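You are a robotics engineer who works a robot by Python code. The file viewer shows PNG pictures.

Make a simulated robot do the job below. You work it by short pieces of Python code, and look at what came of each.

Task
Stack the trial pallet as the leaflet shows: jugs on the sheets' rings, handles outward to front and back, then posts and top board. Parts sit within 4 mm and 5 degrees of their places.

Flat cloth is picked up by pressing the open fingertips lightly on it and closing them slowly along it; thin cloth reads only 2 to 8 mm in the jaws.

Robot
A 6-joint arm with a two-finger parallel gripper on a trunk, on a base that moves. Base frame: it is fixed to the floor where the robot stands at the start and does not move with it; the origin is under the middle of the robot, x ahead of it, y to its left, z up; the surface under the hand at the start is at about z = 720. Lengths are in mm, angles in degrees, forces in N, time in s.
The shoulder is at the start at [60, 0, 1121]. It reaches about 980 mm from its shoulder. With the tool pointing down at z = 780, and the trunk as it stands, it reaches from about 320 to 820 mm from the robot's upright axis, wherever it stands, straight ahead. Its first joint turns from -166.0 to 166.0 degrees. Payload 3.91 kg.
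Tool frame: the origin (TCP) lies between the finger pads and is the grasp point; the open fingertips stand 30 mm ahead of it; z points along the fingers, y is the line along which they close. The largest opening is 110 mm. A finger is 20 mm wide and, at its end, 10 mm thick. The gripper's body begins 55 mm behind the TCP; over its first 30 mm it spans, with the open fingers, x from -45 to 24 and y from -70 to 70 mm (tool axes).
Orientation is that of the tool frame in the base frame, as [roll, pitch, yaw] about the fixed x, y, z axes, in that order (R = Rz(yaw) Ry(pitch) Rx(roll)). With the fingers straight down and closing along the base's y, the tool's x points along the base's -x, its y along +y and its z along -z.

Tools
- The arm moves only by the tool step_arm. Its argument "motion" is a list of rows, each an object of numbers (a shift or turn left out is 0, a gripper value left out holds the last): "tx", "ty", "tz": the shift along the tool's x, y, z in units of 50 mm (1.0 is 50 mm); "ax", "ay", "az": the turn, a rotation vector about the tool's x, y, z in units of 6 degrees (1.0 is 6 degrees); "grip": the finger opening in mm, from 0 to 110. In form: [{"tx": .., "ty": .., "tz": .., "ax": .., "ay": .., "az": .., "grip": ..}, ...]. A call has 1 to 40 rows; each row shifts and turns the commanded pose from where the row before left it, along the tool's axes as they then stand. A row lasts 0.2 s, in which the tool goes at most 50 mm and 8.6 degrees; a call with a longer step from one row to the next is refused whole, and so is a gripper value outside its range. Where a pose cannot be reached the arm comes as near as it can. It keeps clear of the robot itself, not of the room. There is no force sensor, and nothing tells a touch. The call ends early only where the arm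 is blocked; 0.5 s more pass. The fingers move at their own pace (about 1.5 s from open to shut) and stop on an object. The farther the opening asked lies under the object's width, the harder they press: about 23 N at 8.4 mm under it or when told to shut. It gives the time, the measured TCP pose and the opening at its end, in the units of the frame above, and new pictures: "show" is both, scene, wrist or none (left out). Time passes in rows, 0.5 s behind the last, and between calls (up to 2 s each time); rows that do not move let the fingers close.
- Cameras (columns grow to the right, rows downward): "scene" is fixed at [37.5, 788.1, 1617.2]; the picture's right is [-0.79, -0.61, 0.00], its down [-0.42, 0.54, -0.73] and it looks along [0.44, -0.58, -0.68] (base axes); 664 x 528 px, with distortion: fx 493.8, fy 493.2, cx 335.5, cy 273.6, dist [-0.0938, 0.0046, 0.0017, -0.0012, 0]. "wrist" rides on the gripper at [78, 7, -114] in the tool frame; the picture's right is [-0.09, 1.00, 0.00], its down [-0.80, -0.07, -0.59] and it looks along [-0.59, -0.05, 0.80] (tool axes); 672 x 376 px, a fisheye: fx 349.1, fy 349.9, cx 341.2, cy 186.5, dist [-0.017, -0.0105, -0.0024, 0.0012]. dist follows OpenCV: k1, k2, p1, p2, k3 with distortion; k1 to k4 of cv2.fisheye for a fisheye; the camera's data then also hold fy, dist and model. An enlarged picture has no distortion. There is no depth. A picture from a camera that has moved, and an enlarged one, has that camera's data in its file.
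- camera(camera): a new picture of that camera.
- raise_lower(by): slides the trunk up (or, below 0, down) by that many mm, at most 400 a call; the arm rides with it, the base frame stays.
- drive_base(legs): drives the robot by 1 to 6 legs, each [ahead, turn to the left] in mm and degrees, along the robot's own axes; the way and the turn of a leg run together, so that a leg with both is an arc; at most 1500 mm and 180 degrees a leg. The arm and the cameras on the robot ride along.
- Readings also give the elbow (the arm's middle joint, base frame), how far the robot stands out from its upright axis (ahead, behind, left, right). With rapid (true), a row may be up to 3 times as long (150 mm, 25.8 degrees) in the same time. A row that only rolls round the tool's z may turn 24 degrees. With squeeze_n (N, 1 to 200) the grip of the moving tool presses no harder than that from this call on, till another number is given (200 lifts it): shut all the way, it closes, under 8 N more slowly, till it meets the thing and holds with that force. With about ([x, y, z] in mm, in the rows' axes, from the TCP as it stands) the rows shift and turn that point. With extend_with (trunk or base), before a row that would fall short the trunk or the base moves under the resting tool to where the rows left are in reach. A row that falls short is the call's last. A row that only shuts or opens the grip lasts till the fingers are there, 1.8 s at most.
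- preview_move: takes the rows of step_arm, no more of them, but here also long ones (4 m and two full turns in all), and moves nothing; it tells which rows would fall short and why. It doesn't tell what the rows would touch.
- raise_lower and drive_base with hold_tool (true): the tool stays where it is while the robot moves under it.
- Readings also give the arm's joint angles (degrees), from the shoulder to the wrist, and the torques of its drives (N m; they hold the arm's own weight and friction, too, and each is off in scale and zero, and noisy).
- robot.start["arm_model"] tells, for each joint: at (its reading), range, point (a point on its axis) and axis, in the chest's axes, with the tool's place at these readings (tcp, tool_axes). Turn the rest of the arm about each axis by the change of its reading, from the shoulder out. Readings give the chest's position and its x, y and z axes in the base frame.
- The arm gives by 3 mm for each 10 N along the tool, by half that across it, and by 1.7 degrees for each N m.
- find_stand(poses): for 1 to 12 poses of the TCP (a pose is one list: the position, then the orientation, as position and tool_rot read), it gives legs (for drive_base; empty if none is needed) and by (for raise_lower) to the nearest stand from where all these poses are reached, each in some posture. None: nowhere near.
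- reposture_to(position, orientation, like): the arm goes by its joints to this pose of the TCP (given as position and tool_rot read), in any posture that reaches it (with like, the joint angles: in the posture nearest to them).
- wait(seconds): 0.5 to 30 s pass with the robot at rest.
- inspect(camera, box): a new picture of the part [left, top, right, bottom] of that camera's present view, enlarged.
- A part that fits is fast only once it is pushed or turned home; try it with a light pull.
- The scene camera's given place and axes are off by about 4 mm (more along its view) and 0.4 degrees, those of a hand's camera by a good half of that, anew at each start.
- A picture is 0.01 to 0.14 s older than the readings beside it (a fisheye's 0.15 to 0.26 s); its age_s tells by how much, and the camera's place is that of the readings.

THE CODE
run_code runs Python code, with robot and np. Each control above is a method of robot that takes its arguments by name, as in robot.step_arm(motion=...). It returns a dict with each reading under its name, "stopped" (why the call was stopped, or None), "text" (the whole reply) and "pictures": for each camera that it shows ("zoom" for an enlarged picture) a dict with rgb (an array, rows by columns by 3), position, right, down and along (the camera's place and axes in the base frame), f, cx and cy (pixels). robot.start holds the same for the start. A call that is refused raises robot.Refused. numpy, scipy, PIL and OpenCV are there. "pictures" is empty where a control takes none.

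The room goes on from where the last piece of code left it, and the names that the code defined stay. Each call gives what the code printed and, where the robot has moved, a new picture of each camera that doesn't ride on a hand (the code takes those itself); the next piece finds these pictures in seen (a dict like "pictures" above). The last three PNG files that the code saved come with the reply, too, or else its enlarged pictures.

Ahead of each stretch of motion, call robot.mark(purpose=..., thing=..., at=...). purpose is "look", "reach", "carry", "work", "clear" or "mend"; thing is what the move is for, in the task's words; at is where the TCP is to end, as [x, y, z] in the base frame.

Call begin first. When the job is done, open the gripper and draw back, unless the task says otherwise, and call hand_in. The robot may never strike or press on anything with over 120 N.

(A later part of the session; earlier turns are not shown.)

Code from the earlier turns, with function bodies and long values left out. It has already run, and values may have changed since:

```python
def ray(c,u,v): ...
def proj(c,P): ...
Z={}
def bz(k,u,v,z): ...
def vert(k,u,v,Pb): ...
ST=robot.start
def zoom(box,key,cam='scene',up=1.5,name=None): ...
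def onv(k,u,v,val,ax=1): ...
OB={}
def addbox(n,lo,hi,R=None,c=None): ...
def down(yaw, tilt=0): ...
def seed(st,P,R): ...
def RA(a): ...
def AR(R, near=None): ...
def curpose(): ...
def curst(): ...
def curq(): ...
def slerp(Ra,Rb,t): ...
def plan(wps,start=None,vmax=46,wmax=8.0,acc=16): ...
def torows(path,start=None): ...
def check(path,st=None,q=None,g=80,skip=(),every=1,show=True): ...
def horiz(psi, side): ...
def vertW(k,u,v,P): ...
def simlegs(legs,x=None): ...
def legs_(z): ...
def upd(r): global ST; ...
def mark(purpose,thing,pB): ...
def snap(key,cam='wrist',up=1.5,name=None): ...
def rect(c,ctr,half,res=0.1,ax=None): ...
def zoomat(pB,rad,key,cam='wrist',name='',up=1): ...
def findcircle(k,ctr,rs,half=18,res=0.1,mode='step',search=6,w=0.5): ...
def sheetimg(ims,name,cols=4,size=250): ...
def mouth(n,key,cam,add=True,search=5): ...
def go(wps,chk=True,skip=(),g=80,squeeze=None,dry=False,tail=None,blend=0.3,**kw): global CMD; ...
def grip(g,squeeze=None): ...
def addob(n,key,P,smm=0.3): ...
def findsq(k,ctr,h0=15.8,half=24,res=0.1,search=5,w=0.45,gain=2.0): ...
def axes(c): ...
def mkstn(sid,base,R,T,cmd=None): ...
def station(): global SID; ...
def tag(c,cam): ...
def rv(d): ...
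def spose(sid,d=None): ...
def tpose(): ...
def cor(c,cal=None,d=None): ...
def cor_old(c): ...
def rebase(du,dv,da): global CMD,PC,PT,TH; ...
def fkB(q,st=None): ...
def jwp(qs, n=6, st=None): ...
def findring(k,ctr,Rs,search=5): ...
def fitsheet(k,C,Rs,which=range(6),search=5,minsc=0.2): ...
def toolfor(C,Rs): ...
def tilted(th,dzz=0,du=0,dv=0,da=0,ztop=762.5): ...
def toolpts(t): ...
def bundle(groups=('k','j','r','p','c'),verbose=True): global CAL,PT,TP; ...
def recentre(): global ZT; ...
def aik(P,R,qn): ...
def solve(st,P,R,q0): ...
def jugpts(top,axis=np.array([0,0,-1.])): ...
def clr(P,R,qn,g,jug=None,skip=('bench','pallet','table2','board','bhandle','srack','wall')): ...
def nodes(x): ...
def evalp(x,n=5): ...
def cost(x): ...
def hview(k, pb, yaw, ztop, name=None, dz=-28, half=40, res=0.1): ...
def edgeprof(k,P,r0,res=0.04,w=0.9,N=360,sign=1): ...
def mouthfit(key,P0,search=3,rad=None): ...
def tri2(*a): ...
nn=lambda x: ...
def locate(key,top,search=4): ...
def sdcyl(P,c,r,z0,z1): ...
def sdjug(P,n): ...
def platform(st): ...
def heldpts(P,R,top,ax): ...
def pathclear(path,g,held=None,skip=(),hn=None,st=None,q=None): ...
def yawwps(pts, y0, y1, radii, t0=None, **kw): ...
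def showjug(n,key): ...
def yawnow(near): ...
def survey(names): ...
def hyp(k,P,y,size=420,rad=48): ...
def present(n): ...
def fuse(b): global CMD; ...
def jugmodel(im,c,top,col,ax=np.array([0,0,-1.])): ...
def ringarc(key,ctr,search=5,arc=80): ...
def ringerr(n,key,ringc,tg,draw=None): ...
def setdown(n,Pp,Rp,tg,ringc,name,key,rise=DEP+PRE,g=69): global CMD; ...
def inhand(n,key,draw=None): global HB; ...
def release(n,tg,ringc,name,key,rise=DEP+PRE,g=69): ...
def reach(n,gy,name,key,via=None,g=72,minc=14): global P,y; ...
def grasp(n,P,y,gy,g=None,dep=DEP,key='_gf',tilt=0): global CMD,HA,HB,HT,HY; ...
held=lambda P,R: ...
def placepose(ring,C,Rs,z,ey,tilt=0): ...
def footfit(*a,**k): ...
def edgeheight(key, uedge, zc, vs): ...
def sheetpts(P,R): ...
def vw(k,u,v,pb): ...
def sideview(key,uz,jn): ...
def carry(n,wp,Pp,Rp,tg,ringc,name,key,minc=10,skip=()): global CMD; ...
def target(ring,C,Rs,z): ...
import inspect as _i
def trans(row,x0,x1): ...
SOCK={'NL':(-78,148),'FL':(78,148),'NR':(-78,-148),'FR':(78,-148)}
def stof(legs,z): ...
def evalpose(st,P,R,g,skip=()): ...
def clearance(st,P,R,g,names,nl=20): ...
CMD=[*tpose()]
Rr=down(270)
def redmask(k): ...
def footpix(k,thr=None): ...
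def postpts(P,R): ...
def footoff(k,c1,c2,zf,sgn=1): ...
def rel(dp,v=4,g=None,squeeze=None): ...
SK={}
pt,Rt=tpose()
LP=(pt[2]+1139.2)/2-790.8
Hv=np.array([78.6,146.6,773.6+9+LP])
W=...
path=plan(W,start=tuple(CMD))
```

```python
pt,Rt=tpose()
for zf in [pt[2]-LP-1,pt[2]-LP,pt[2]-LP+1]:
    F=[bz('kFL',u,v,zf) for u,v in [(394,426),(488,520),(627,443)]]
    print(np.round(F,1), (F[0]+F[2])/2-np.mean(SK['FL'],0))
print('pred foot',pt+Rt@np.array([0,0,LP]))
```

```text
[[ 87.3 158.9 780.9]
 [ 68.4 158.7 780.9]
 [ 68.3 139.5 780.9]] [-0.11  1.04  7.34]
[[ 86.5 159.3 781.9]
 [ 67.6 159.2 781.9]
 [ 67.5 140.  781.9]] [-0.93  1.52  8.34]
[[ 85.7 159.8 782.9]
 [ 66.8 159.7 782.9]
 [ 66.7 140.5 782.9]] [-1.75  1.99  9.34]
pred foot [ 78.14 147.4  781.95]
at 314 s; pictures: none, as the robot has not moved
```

```python
p0=CMD[0].copy()
r=go([dict(p=p0+[0.8,-1.3,-4],R=CMD[1].copy(),v=4,r=2),dict(p=p0+[0.8,-1.3,-18],R=CMD[1].copy(),v=6)],chk=False,blend=0)
print(ST['joint torques'],tpose()[0],CMD[0])
zoomat(np.array([78,148,785.]),45,'kFL','scene','kFL.png',1.5)
```

```text
t 314.7 stopped None pB [  78.97  144.76 1113.7 ] ang [-90.17   0.1    0.1 ] grip 19.3 q [ 68.2   3.  111.7   0.   65.3 -72.4]
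  read-cmd [-0.12 -0.66  0.94] [ 0.08 -0.07 -0.13]
[0.38, -11.65, 0.48, -8.73, -0.04, 0.04, -0.01] [  78.89  145.58 1113.67] [  79.09  145.42 1112.76]
at 315 s; pictures: scene, kFL.png
```

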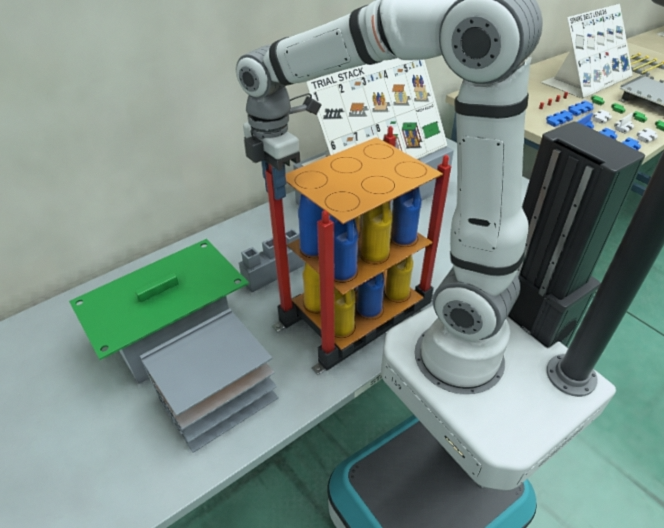

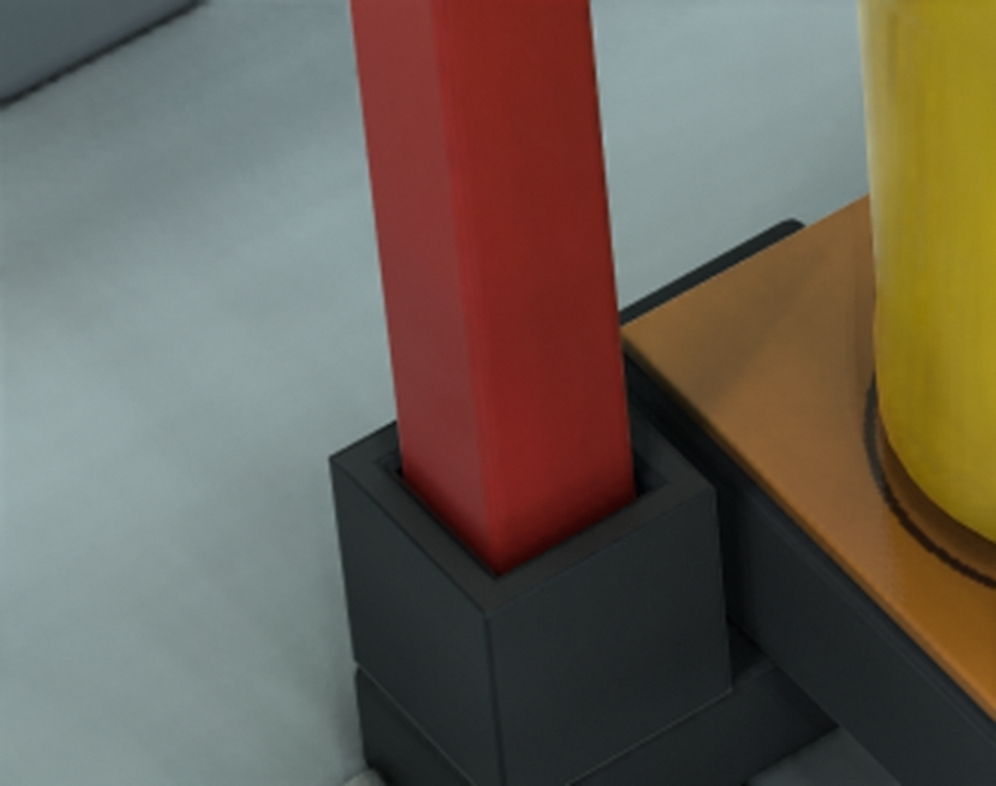

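```python
p0=CMD[0].copy()
zf=738.5+LP
tgt=np.array([p0[0]-0.5,p0[1]+1.0,zf-7])
mark('work','post',np.array([78,148,zf]))
r=go([dict(p=np.r_[tgt[:2],zf+3],R=CMD[1].copy(),v=9),dict(p=tgt,R=CMD[1].copy(),v=5)],chk=False,blend=0)
print(ST['joint torques'],zf,tpose()[0])
print('corner',tri2(('bs',1254,406),('bw',812,134)),'hole',tri2(('bs',1184,399),('bw',697,235)))
print('handle end',tri2(('bs',791,366),('bw',303,820)))
```

```text
t 316.0 stopped None pB [  77.96  145.95 1087.5 ] ang [-90.07   0.2    0.1 ] grip 19.3 q [ 68.1   4.4 114.4   0.   61.1 -72.4]
  read-cmd [-0.63 -0.47  7.64] [ 0.08 -0.17 -0.03]
[0.04, -5.02, 0.48, -3.02, 0.08, -0.34, -0.03] 1086.8563995608781 [  78.44  146.39 1087.71]
corner (array([105.73, 220.23, 875.38]), np.float64(0.2)) hole (array([123.36, 236.85, 875.45]), np.float64(0.09))
handle end (array([194.57, 340.18, 899.5 ]), np.float64(0.11))
at 316 s; pictures: scene
```

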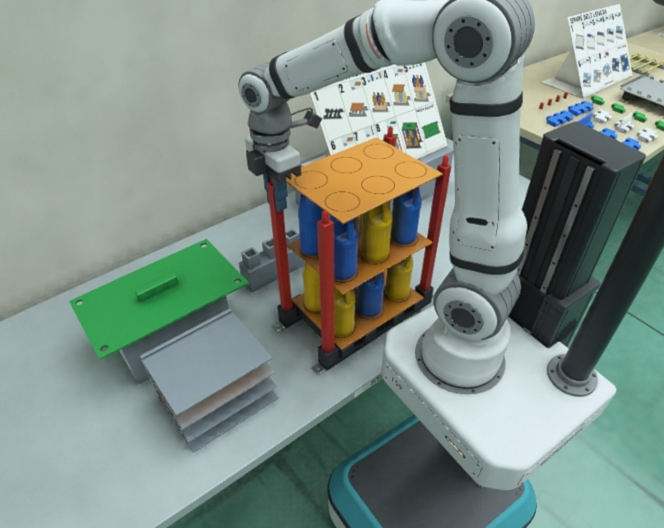

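```python
zoom([60,230,260,370],'bs','scene',2,'bs.png')
ZB=875.4
Hs=[bz('bs',u,v,ZB) for u,v in [(1184,399),(966,168),(138,537),(307,837)]]
Cn=[bz('bs',u,v,ZB) for u,v in [(1255,406),(984,126),(67,530),(276,905)]]
print(np.round(Hs,1),np.mean(Hs,0)); print(np.round(Cn,1),np.mean(Cn,0))
print('thick',vert('bs',279,916,Cn[3]))
print('handle top',[bz('bs',u,v,899.5) for u,v in [(791,366),(775,346),(514,465),(533,487)]])
print('handle base',[bz('bs',u,v,ZB) for u,v in [(804,416),(552,536)]])
print('handle w',bz('bw',229,826,899.5),bz('bw',305,820,899.5))
print('hole d',np.linalg.norm(bz('bw',651,240,ZB)-bz('bw',744,230,ZB)))
print('pin d',np.linalg.norm(vert('ps1',112,425,np.array([240,140,1178]))[:2]-[240,140]), [onv('ps1',u,v,0,0) for u,v in []])
k='ps1'; c=cor(Z[k]); 
a=ray(c,112,425) if False else None
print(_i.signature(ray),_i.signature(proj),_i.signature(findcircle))
```

```text
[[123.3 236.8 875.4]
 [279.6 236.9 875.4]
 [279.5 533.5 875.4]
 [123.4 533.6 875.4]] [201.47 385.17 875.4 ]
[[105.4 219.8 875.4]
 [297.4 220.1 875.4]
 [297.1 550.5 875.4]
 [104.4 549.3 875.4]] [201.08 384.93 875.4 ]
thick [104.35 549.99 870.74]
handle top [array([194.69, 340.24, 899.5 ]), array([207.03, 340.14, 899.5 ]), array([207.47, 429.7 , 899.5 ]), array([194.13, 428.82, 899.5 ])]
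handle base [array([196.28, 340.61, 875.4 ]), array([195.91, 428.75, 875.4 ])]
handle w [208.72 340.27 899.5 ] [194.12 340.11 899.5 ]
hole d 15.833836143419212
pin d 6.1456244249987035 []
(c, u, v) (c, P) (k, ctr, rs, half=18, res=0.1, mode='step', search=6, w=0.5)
at 316 s; pictures: bs.png
```

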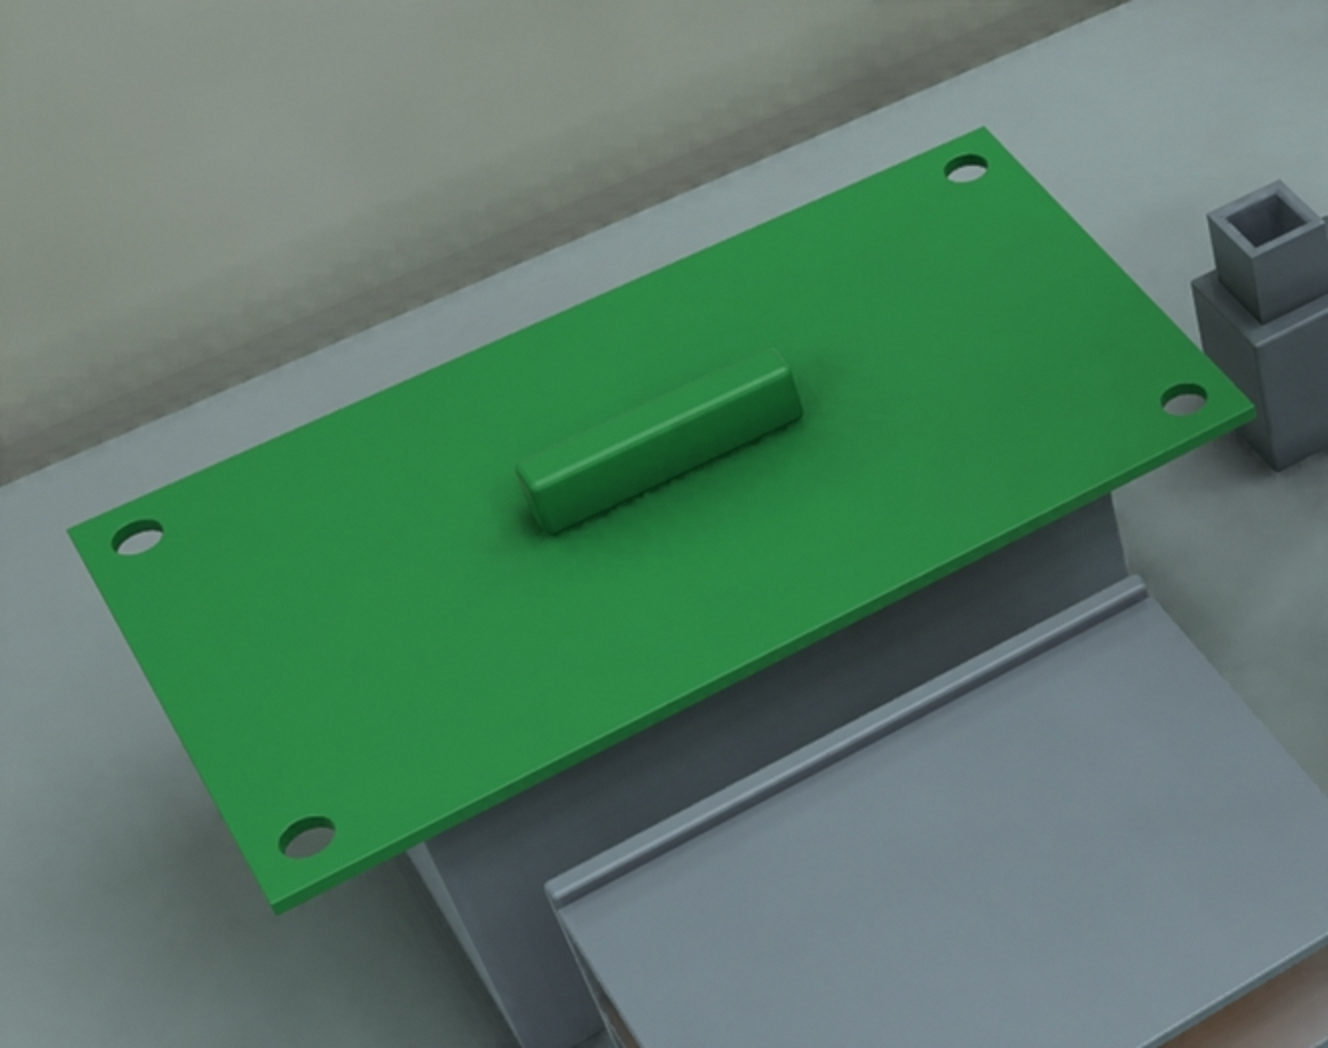

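```python
mark('clear','post',np.array([78,148,1185.]))
rel([0,0,6.8],v=6,g=40)
if ST['grip_width']<36: grip(40)
addbox('PFL',[68,138,738],[88,158,1133])
addbox('board',[105,220,870],[297.5,550.5,875.5]); addbox('bhandle',[194.4,340,875],[208.4,430,900.3]); addbox('bstand',[140,260,720],[262,510,870])
CMD[0]=(CMD[0]+tpose()[0])/2
GB=np.array([201.4,385.1,909.5])
W=[dict(p=np.array([CMD[0][0],CMD[0][1],1188.]),R=Rr,r=18,v=35),dict(p=np.array([135,258,1170.]),R=Rr,r=45),dict(p=GB+[0,0,90],R=Rr,r=40),dict(p=GB+[0,0,25],R=Rr,v=30),dict(p=GB,R=Rr,v=14)]
path=plan(W,start=tuple(CMD))
o=pathclear(path,40)
for p in path: print(np.round(p[0]))
print(clearance(curst(),GB,Rr,40,['PNL','PFL','deck3']))
print(robot.preview_move(motion=torows(path))['text'])
```

```text
t 316.8 stopped None pB [  79.17  146.04 1085.3 ] ang [-90.17  -0.3    0.4 ] grip 39.8 q [ 68.3   4.6 114.4   0.5  61.1 -72.8]
  read-cmd [ 0.58 -0.38 -1.36] [ 0.38  0.33 -0.13]
   torques [0.78, -11.32, 0.73, -8.4, 0.04, -0.05, -0.05]
rows 16 ikerr 0.0 qmin [ 51.   1.  78.  -0.  54. -73.] qmax [ 68.  44. 113.   0.  77. -55.] 
 clear 8:PFL 8:PFL 8:PFL 22:PFL 36 72 109 111 102 87 70 50 25:bhandle 14:bhandle 12:bhandle 2:board
[  79.  146. 1098.]
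[  79.  146. 1126.]
[  79.  146. 1161.]
[  86.  161. 1186.]
[ 106.  200. 1179.]
[ 126.  240. 1170.]
[ 144.  275. 1146.]
[ 158.  301. 1112.]
[ 171.  328. 1077.]
[ 185.  354. 1042.]
[ 196.  376. 1008.]
[201. 384. 979.]
[201. 385. 951.]
[201. 385. 934.]
[201. 385. 920.]
[201. 385. 910.]
(array([ 50.74,  44.5 ,  81.21,  -0.  ,  54.31, -54.91]), np.float64(0.0), np.float64(37.320340259168205), 'PNL')
every row is in reach
at 317 s; pictures: scene
```

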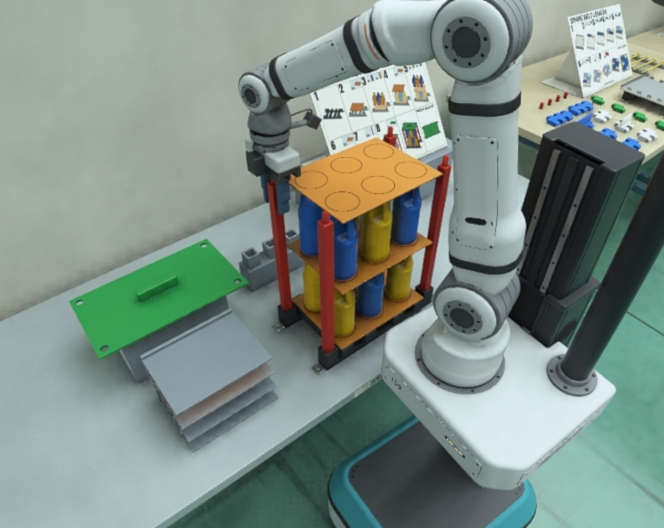

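```python
W=[dict(p=np.array([CMD[0][0],CMD[0][1],1188.]),R=Rr,r=18,v=35),dict(p=np.array([135,258,1170.]),R=Rr,r=45),dict(p=GB+[0,0,100],R=Rr,r=40),dict(p=GB+[0,0,32],R=Rr,v=30)]
mark('reach','top board',GB)
r=go(W,chk=False); fuse(.5)
```

```text
t 320.7 stopped None pB [199.82 387.27 943.9 ] ang [-89.97  -0.4    0.3 ] grip 39.8 q [ 50.3  41.9  80.1   0.5  58.  -54.8]
  read-cmd [-1.58  2.17  2.4 ] [0.3  0.4  0.03]
at 321 s; pictures: scene
```

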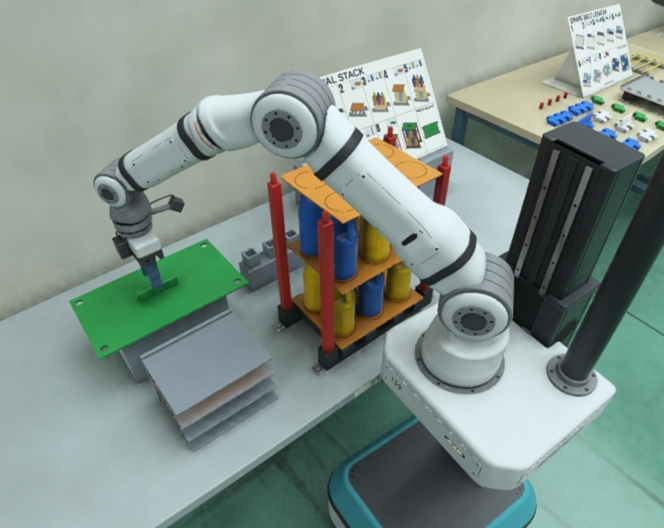

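```python
print(tpose()[0],CMD[0],curst())
zoom([260,40,420,230],'g1','wrist',1.5,'g1.png')
snap('w2','wrist',2,'w2.png')
snap('s1','scene',2,'s1.png')
```

```text
[199.86 388.5  944.03] [200.63 386.8  942.77] (np.float64(-313.9998922683627), np.float64(23.15130057264375), np.float64(1041.0), np.float64(85.8306299531591))
at 321 s; pictures: g1.png, w2.png, s1.png
```

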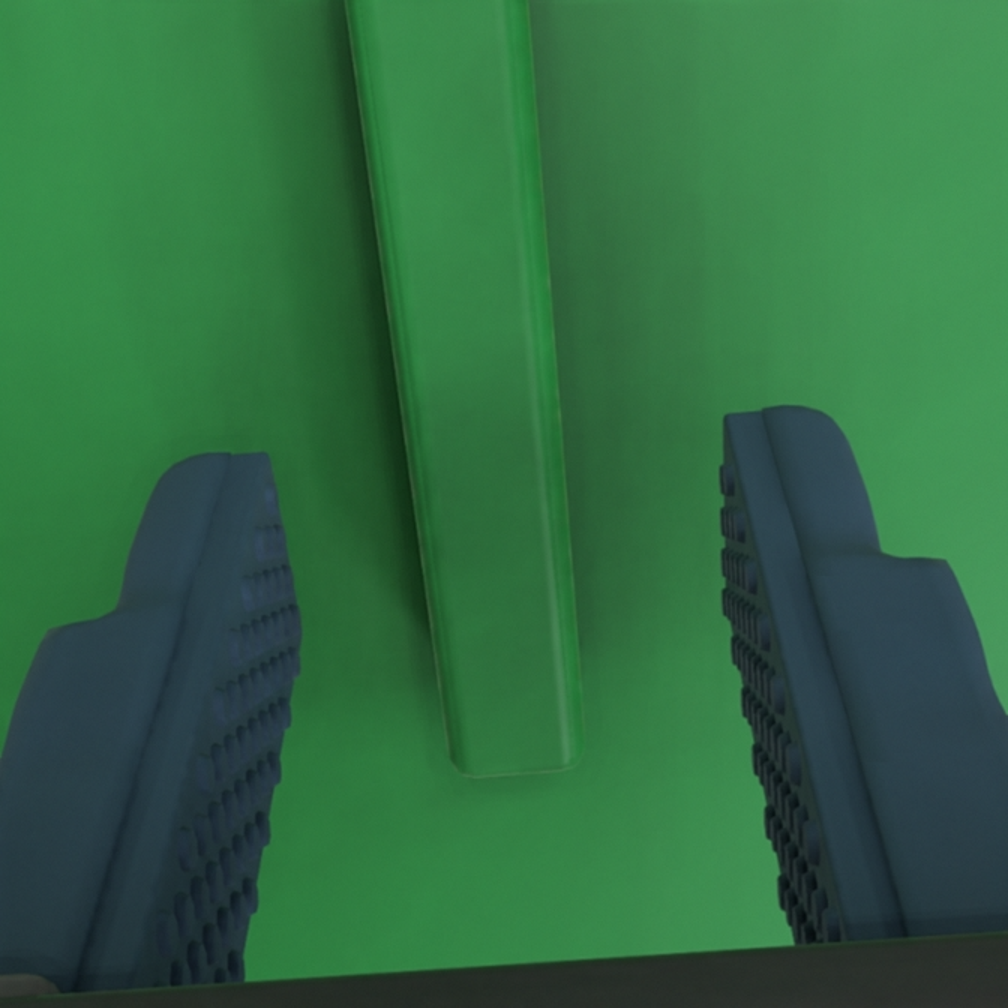

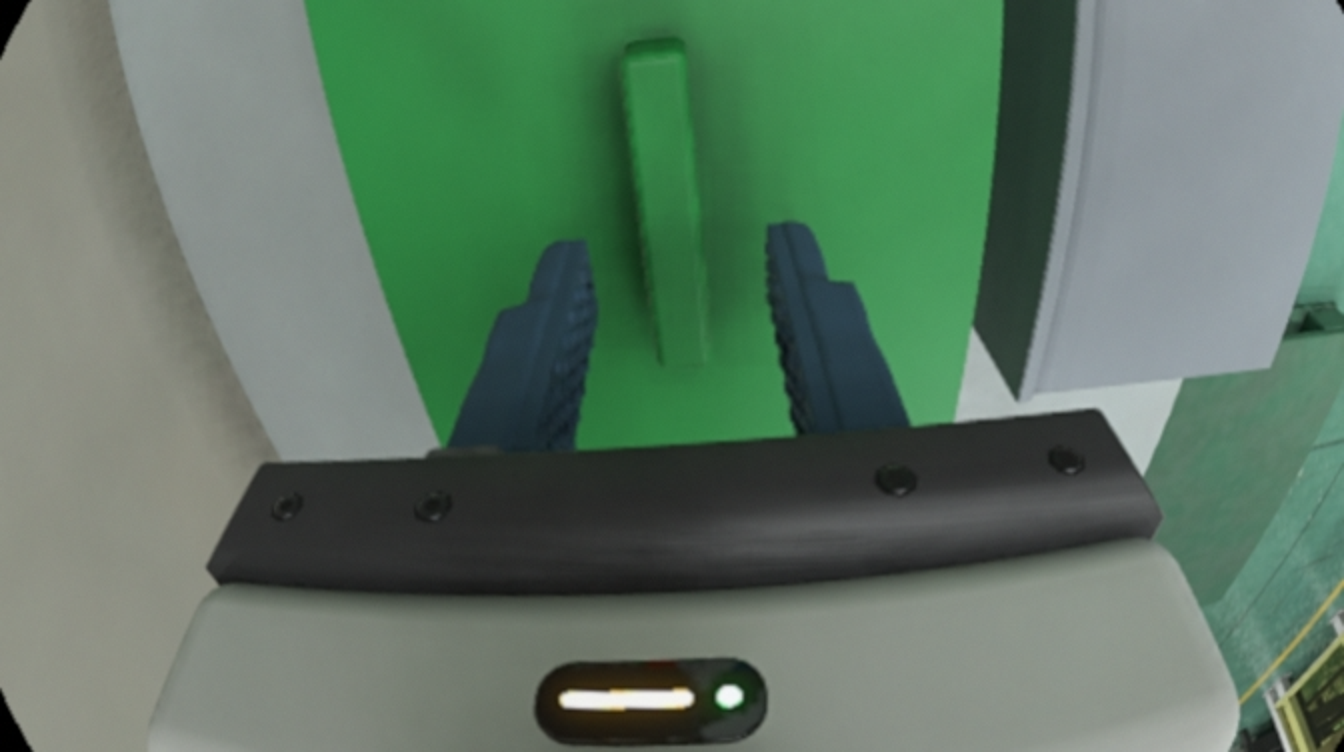

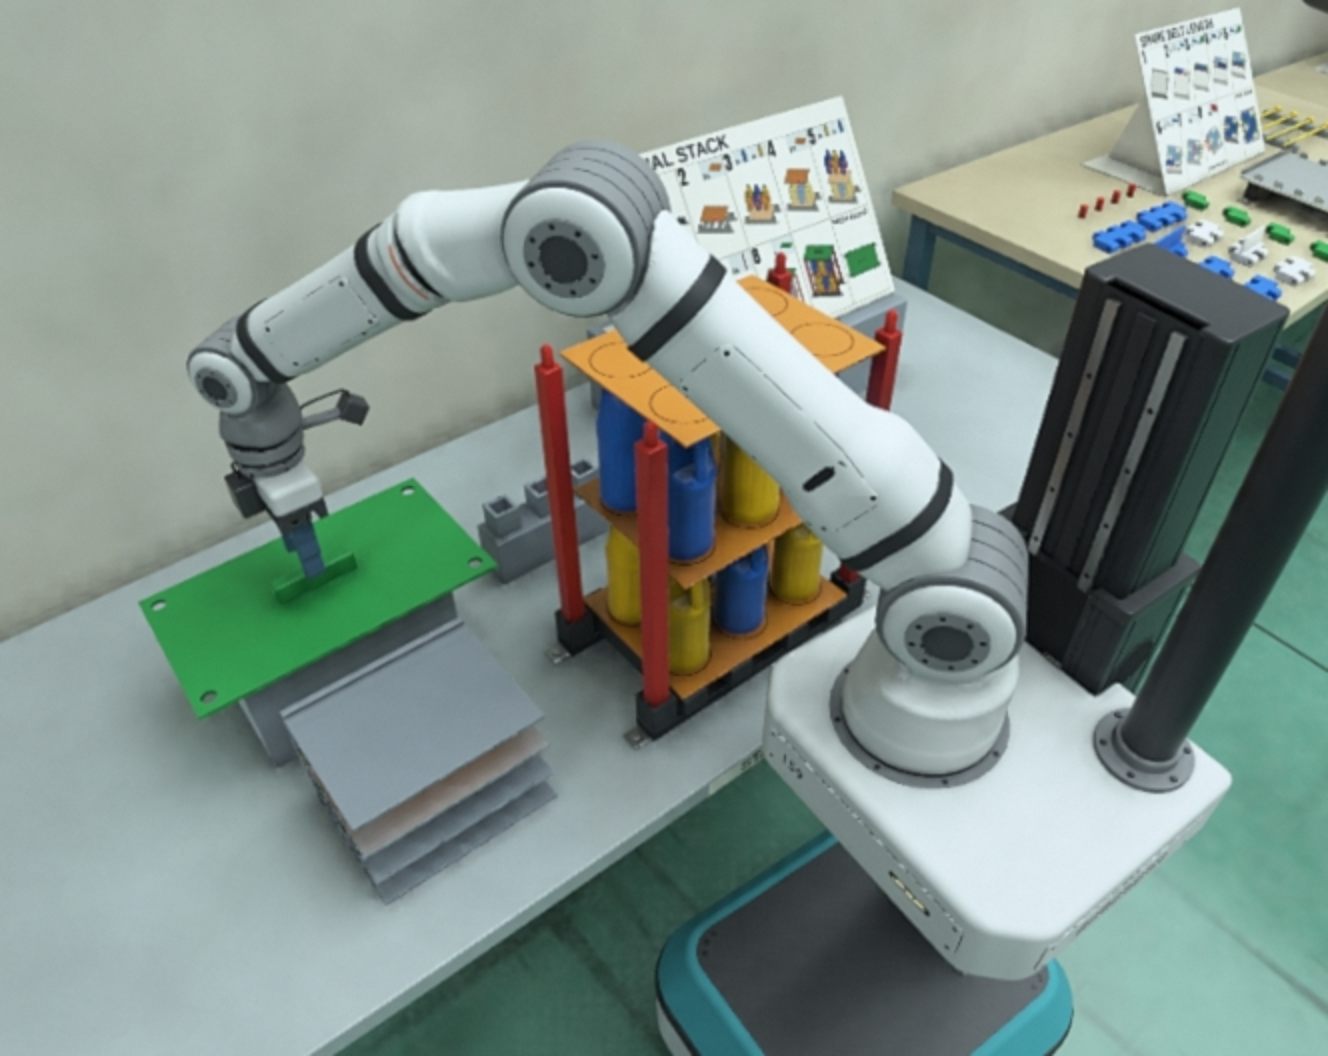

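```python
pt,Rt=tpose()
zoom([300,0,360,50],'g2','wrist',1,'g2.png')
print('far end',bz('g1',452,778,899.3),bz('g1',583,768,899.3),'sides',bz('g1',346,5,898.5),bz('g1',529,5,898.5))
print('near end (w2)',bz('w2',625,54,899.3),bz('w2',686,49,899.3))
print('fingers',bz('g1',270,453,pt[2]-30),bz('g1',725,415,pt[2]-30),pt,Rt)
from PIL import Image
ims=[]
for k,(u,v) in SOCK.items():
    zoomat(np.array([u,v,1118.]),32,'t'+k,'scene','t%s.png'%k,1)
    ims.append(Z['t'+k]['rgb'])
print([i.shape for i in ims])
Image.fromarray(np.vstack([np.hstack(ims[:2]),np.hstack(ims[2:])])).save('tips.png')
```

```text
far end [209.2  428.48 899.3 ] [194.14 428.46 899.3 ] sides [209.44 345.6  898.5 ] [193.67 347.01 898.5 ]
near end (w2) [207.77 339.92 899.3 ] [193.97 340.13 899.3 ]
fingers [220.29 379.5  914.03] [178.83 379.54 914.03] [199.86 388.5  944.03] [[-0.   -1.   -0.01]
 [-1.    0.    0.01]
 [-0.01  0.01 -1.  ]]
[(524, 664, 3), (524, 664, 3), (524, 664, 3), (524, 664, 3)]
at 321 s; pictures: tNR.png, tFR.png, tips.png
```

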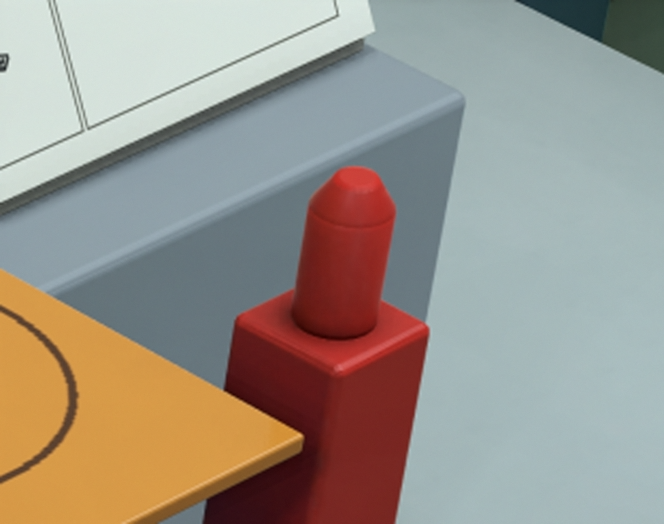

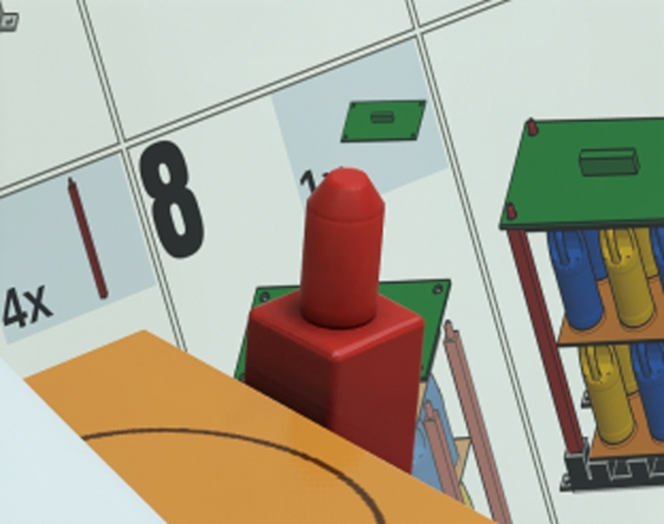

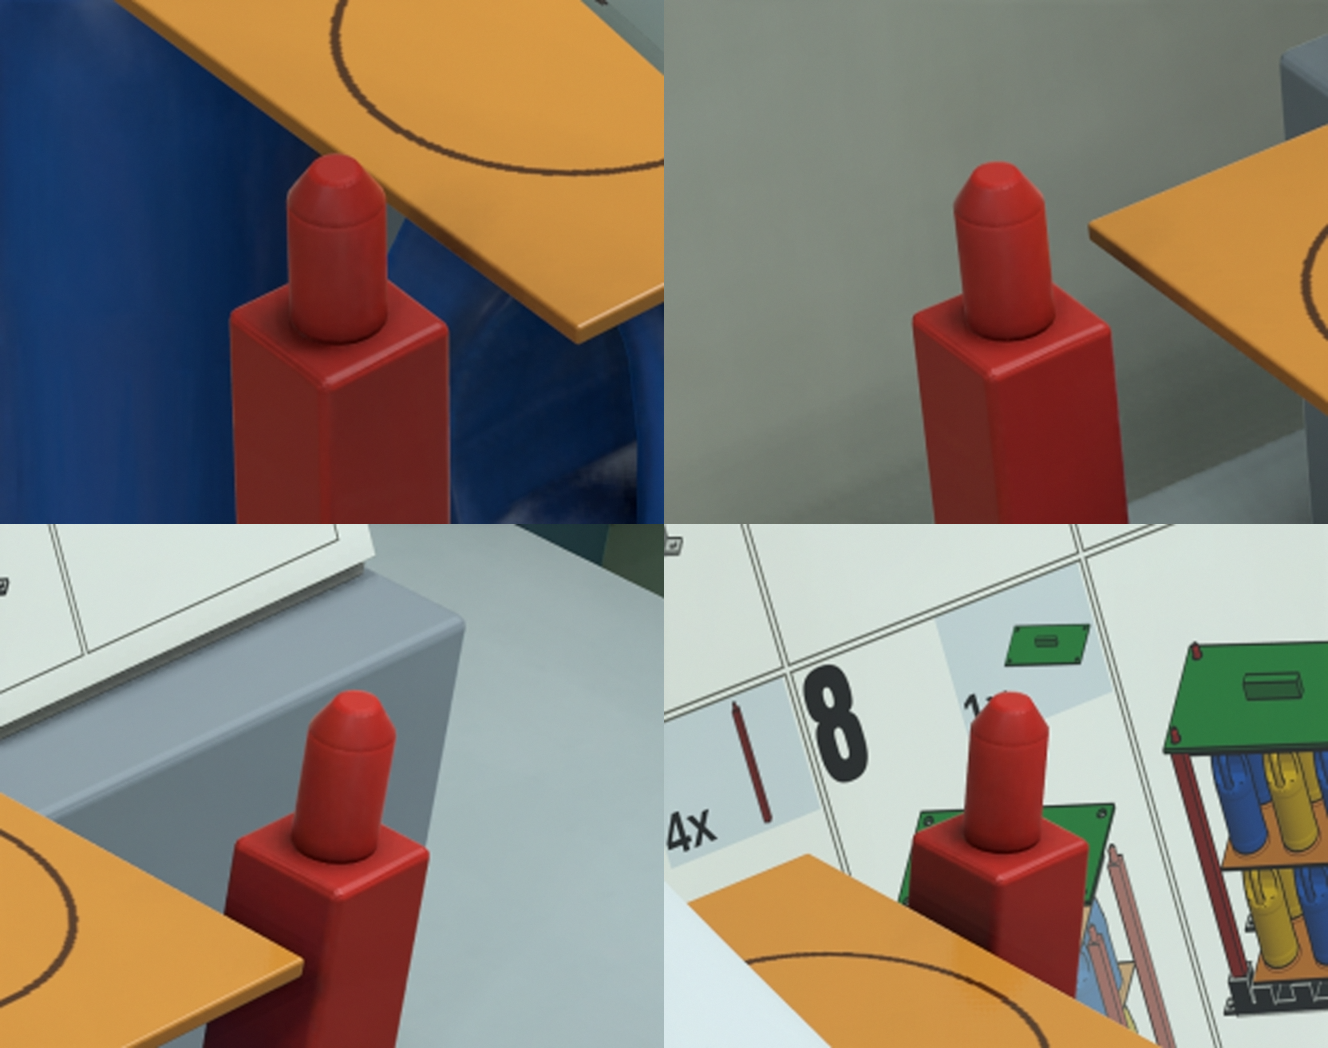

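```python
tp={'NL':(336,169),'FL':(996-664,176),'NR':(356,180),'FR':(346,179)}
sh={'NL':[(229,316),(449,329)],'FL':[(912-664,318),(1111-664,327)],'NR':[(235,320),(430,328)],'FR':[(249,312),(425,320)]}
for k in tp:
    print(k,bz('t'+k,*tp[k],1132.3),np.mean([bz('t'+k,*p,1110.0) for p in sh[k]],0), 'z if vertical',vert('t'+k,*tp[k],np.r_[SOCK[k],1130.]))
```

```text
NL [ -77.25  147.15 1132.3 ] [ -78.02  147.79 1110.  ] z if vertical [ -78.13  147.82 1133.1 ]
FL [  77.6   148.55 1132.3 ] [  77.39  148.63 1110.  ] z if vertical [  78.14  148.24 1131.92]
NR [ -78.48 -147.77 1132.3 ] [ -78.78 -147.58 1110.  ] z if vertical [ -78.2  -148.15 1132.04]
FR [  77.36 -146.98 1132.3 ] [  77.09 -147.09 1110.  ] z if vertical [  78.18 -147.82 1131.72]
at 321 s; pictures: none, as the robot has not moved
```

```python
GB=np.array([201.5,384.7,909.5])
r=go([dict(p=GB+[0,0,14],R=Rr,v=14,r=5),dict(p=GB,R=Rr,v=9)],chk=False); fuse(.3)
```

```text
t 321.9 stopped None pB [201.37 382.6  911.6 ] ang [-90.07   0.2   -0.  ] grip 39.8 q [ 50.5  44.   81.9  -0.1  53.9 -54.8]
  read-cmd [-0.13 -2.1   2.1 ] [-0.   -0.2  -0.07]
at 322 s; pictures: scene
```

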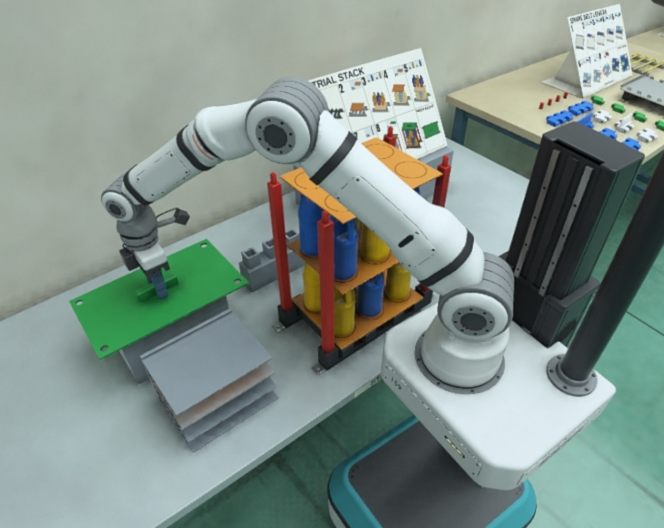

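```python
print(tpose(),CMD[0])
zoom([260,40,420,230],'g1','wrist',1.5,'g1.png')
zoom([115,245,205,315],'g7','scene',1.5,'g7.png')
snap('w2','wrist',2,'w2.png')
```

```text
(array([201.1 , 383.83, 911.17]), array([[-0., -1.,  0.],
       [-1.,  0.,  0.],
       [-0., -0., -1.]])) [201.38 384.44 910.  ]
at 322 s; pictures: g1.png, g7.png, w2.png
```

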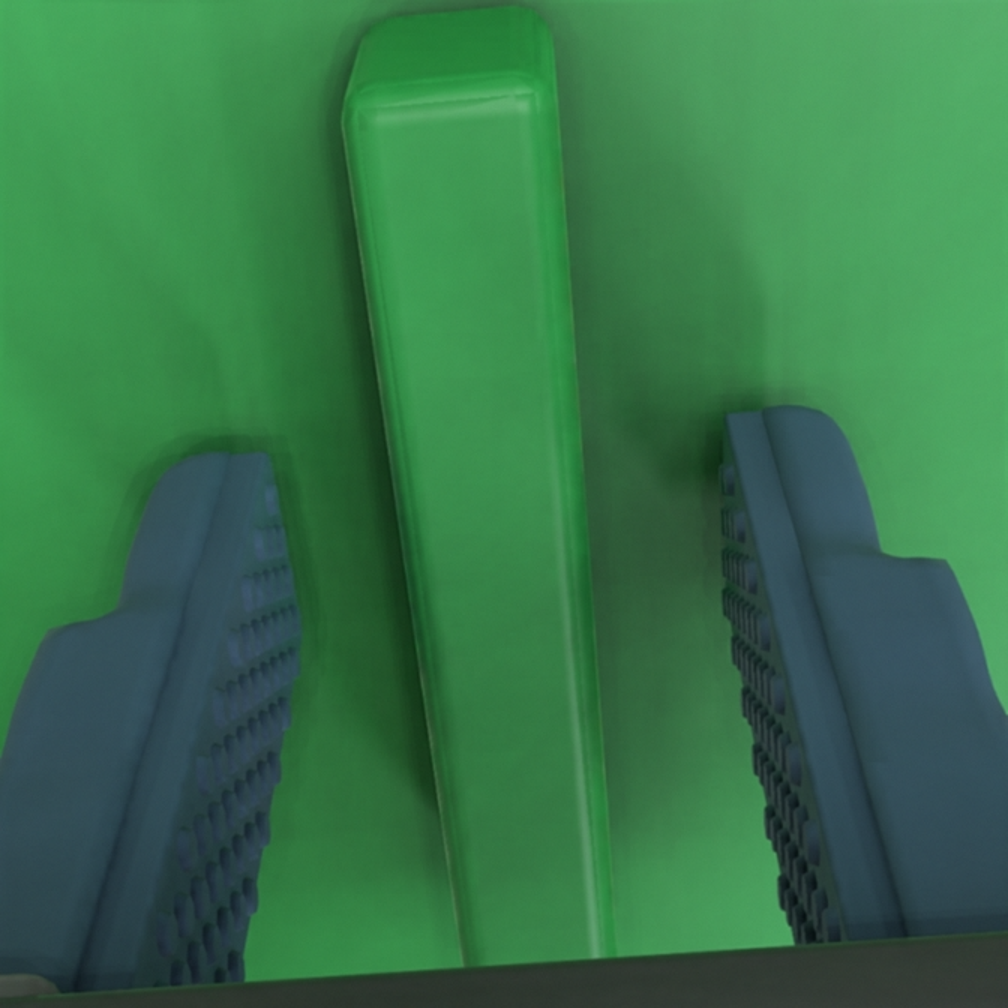

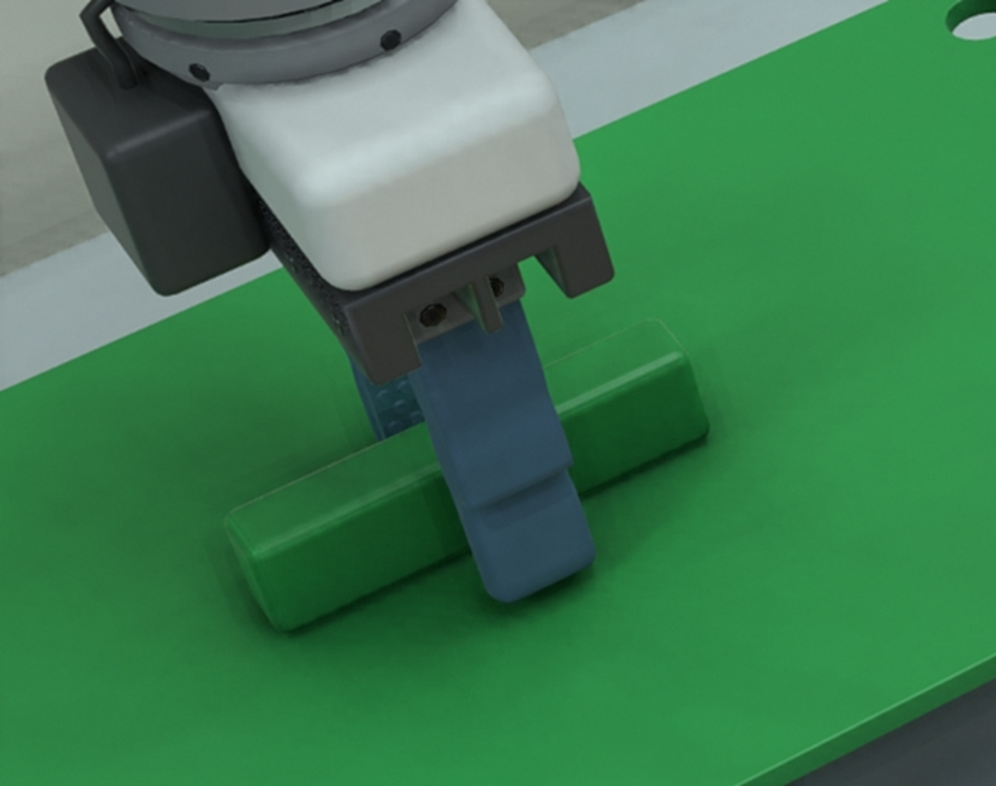

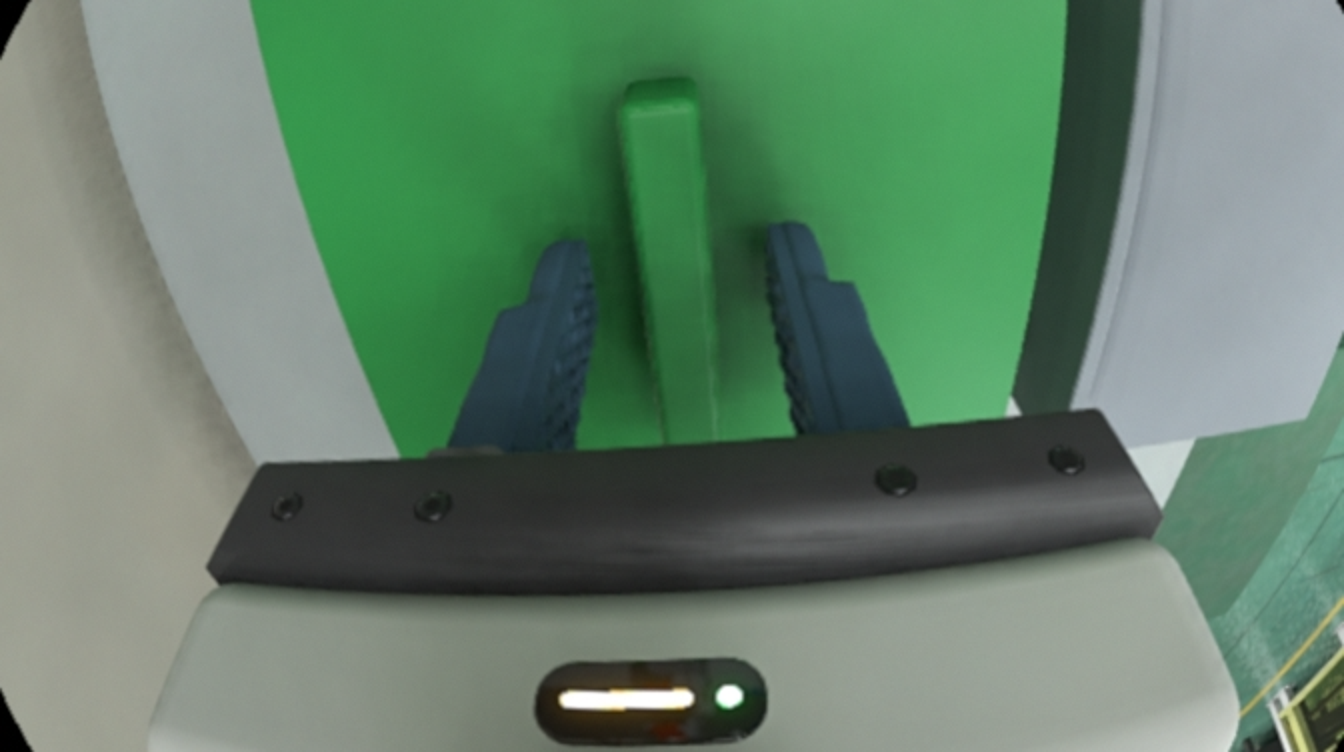

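```python
grip(0,squeeze=200)
print(ST['joint torques'])
```

```text
t 322.6 stopped None pB [201.37 382.6  911.6 ] ang [-90.07   0.2    0.1 ] grip 15.5 q [ 50.5  44.1  81.9  -0.1  53.9 -54.8]
[0.09, -23.85, 0.72, -7.75, -0.05, -0.07, 0.0]
at 323 s; pictures: scene
```

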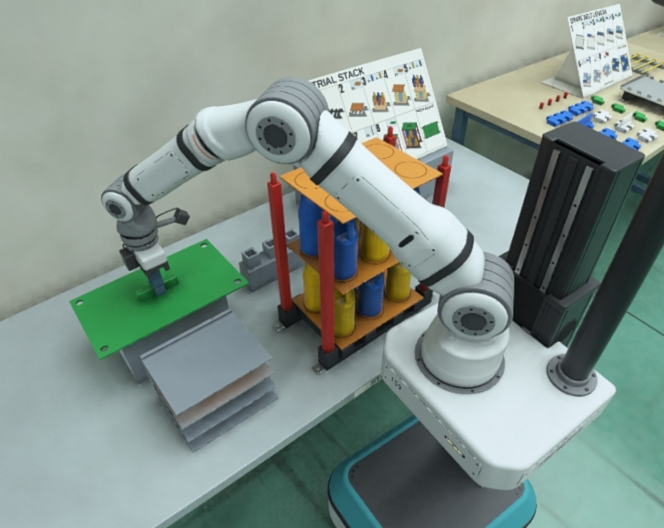

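```python
pt,Rt=tpose(); print(pt,CMD[0],ST['grip_width'])
zoom([60,230,260,370],'bs','scene',2,'bs.png')
HOLE=np.array([[-78,-148,0],[78,-148,0],[78,148,0],[-78,148,0.]])
Hm=[]
for h in HOLE:
    c=np.array([201.4,385.1,ZB])+h
    zoomat(c,25,'h','scene','h.png',1)
    Hm.append(findcircle('h',c,[8.0]))
print(Hm)
zoom([260,40,420,230],'g1','wrist',1.5,'g1.png')
```

```text
[201.05 383.92 911.21] [201.38 384.44 910.  ] 15.5
[(array([122.11, 237.21, 875.4 ]), np.float64(8.268472240336807), np.float64(0.48933806719550543), array([[[ 46, 136,  70],
        [ 46, 136,  70],
        [ 47, 137,  71],
        ...,
        [127, 141, 142],
        [125, 140, 140],
        [121, 136, 136]],

       [[ 46, 136,  70],
        [ 47, 137,  71],
        [ 47, 137,  71],
        ...,
        [126, 141, 142],
        [124, 139, 139],
        [115, 130, 130]],

       [[ 46, 136,  70],
        [ 47, 137,  71],
        [ 47, 137,  71],
        ...,
        [125, 140, 141],
        [120, 136, 136],
        [110, 124, 124]],

       ...,

       [[ 53, 136,  76],
        [ 53, 136,  75],
        [ 51, 134,  74],
        ...,
        [ 58,  69,  69],
        [ 58,  69,  69],
        [ 58,  68,  68]],

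       [[ 60, 140,  81],
        [ 59, 140,  81],
        [ 57, 138,  79],
        ...,
        [ 57,  68,  68],
        [ 58,  68,  68],
        [ 58,  68,  68]],

       [[ 64, 144,  86],
        [ 64, 144,  86],
        [ 64, 143,  86],
        ...,
        [ 56,  67,  68],
        [ 57,  67,  68],
        [ 58,  68,  68]]], shape=(361, 361, 3), dtype=uint8)), (array([277.93, 237.21, 875.4 ]), np.float64(8.315837023867951), np.float64(0.47001190900680795), array([[[147, 165, 163],
        [144, 163, 161],
        [142, 161, 159],
        ...,
        [141, 158, 158],
        [140, 157, 157],
        [140, 157, 157]],

       [[146, 166, 162],
        [143, 164, 159],
        [140, 162, 157],
        ...,
        [140, 158, 158],
        [140, 157, 157],
        [140, 157, 157]],

       [[139, 165, 156],
        [138, 163, 155],
        [135, 161, 152],
        ...,
        [139, 157, 157],
        [140, 157, 157],
        [140, 157, 157]],

       ...,

       [[ 45, 129,  67],
        [ 44, 128,  66],
        [ 44, 129,  65],
        ...,
        [142, 158, 158],
        [141, 157, 157],
        [140, 156, 157]],

       [[ 45, 129,  67],
        [ 44, 128,  66],
        [ 44, 129,  66],
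        ...,
        [141, 157, 157],
        [141, 157, 157],
        [140, 156, 157]],

       [[ 44, 128,  67],
        [ 44, 128,  66],
        [ 44, 129,  67],
        ...,
        [141, 157, 157],
        [141, 157, 157],
        [140, 156, 157]]], shape=(361, 361, 3), dtype=uint8)), (array([278.25, 533.62, 875.4 ]), np.float64(8.356157093226743), np.float64(0.44274559287797255), array([[[130, 142, 142],
        [129, 142, 142],
        [131, 144, 144],
        ...,
        [114, 140, 129],
        [115, 140, 130],
        [112, 139, 127]],

       [[129, 142, 142],
        [129, 142, 142],
        [130, 143, 144],
        ...,
        [105, 137, 121],
        [106, 137, 121],
        [104, 137, 120]],

       [[128, 142, 142],
        [129, 142, 143],
        [130, 143, 143],
        ...,
        [ 98, 134, 114],
        [ 94, 133, 111],
        [ 92, 132, 108]],

       ...,

       [[125, 139, 140],
        [128, 144, 143],
        [125, 144, 139],
        ...,
        [ 41, 119,  61],
        [ 40, 119,  61],
        [ 40, 120,  61]],

       [[125, 140, 140],
        [128, 143, 142],
        [124, 142, 138],
        ...,
        [ 41, 119,  61],
        [ 40, 119,  61],
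        [ 41, 120,  62]],

       [[125, 140, 140],
        [127, 142, 140],
        [123, 141, 136],
        ...,
        [ 42, 120,  62],
        [ 41, 120,  62],
        [ 41, 120,  62]]], shape=(361, 361, 3), dtype=uint8)), (array([122.56, 533.57, 875.4 ]), np.float64(8.057738066074252), np.float64(0.5246721181906692), array([[[ 83,  94,  90],
        [ 83,  95,  91],
        [ 82,  95,  89],
        ...,
        [ 42, 131,  67],
        [ 42, 132,  67],
        [ 42, 132,  68]],

       [[ 83,  94,  91],
        [ 83,  95,  91],
        [ 81,  94,  88],
        ...,
        [ 42, 132,  67],
        [ 42, 133,  68],
        [ 42, 133,  68]],

       [[ 83,  94,  91],
        [ 83,  94,  91],
        [ 81,  94,  88],
        ...,
        [ 42, 133,  68],
        [ 42, 133,  68],
        [ 43, 134,  69]],

       ...,

       [[ 80,  94,  89],
        [ 80,  94,  89],
        [ 79,  95,  88],
        ...,
        [ 59, 143,  83],
        [ 57, 142,  81],
        [ 57, 141,  81]],

       [[ 80,  94,  89],
        [ 80,  94,  89],
        [ 79,  94,  88],
        ...,
        [ 65, 148,  89],
        [ 63, 146,  86],
        [ 62, 145,  86]],

       [[ 80,  94,  89],
        [ 80,  94,  89],
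        [ 79,  94,  88],
        ...,
        [ 69, 151,  93],
        [ 66, 149,  90],
        [ 65, 148,  89]]], shape=(361, 361, 3), dtype=uint8))]
at 323 s; pictures: bs.png, h.png, g1.png
```

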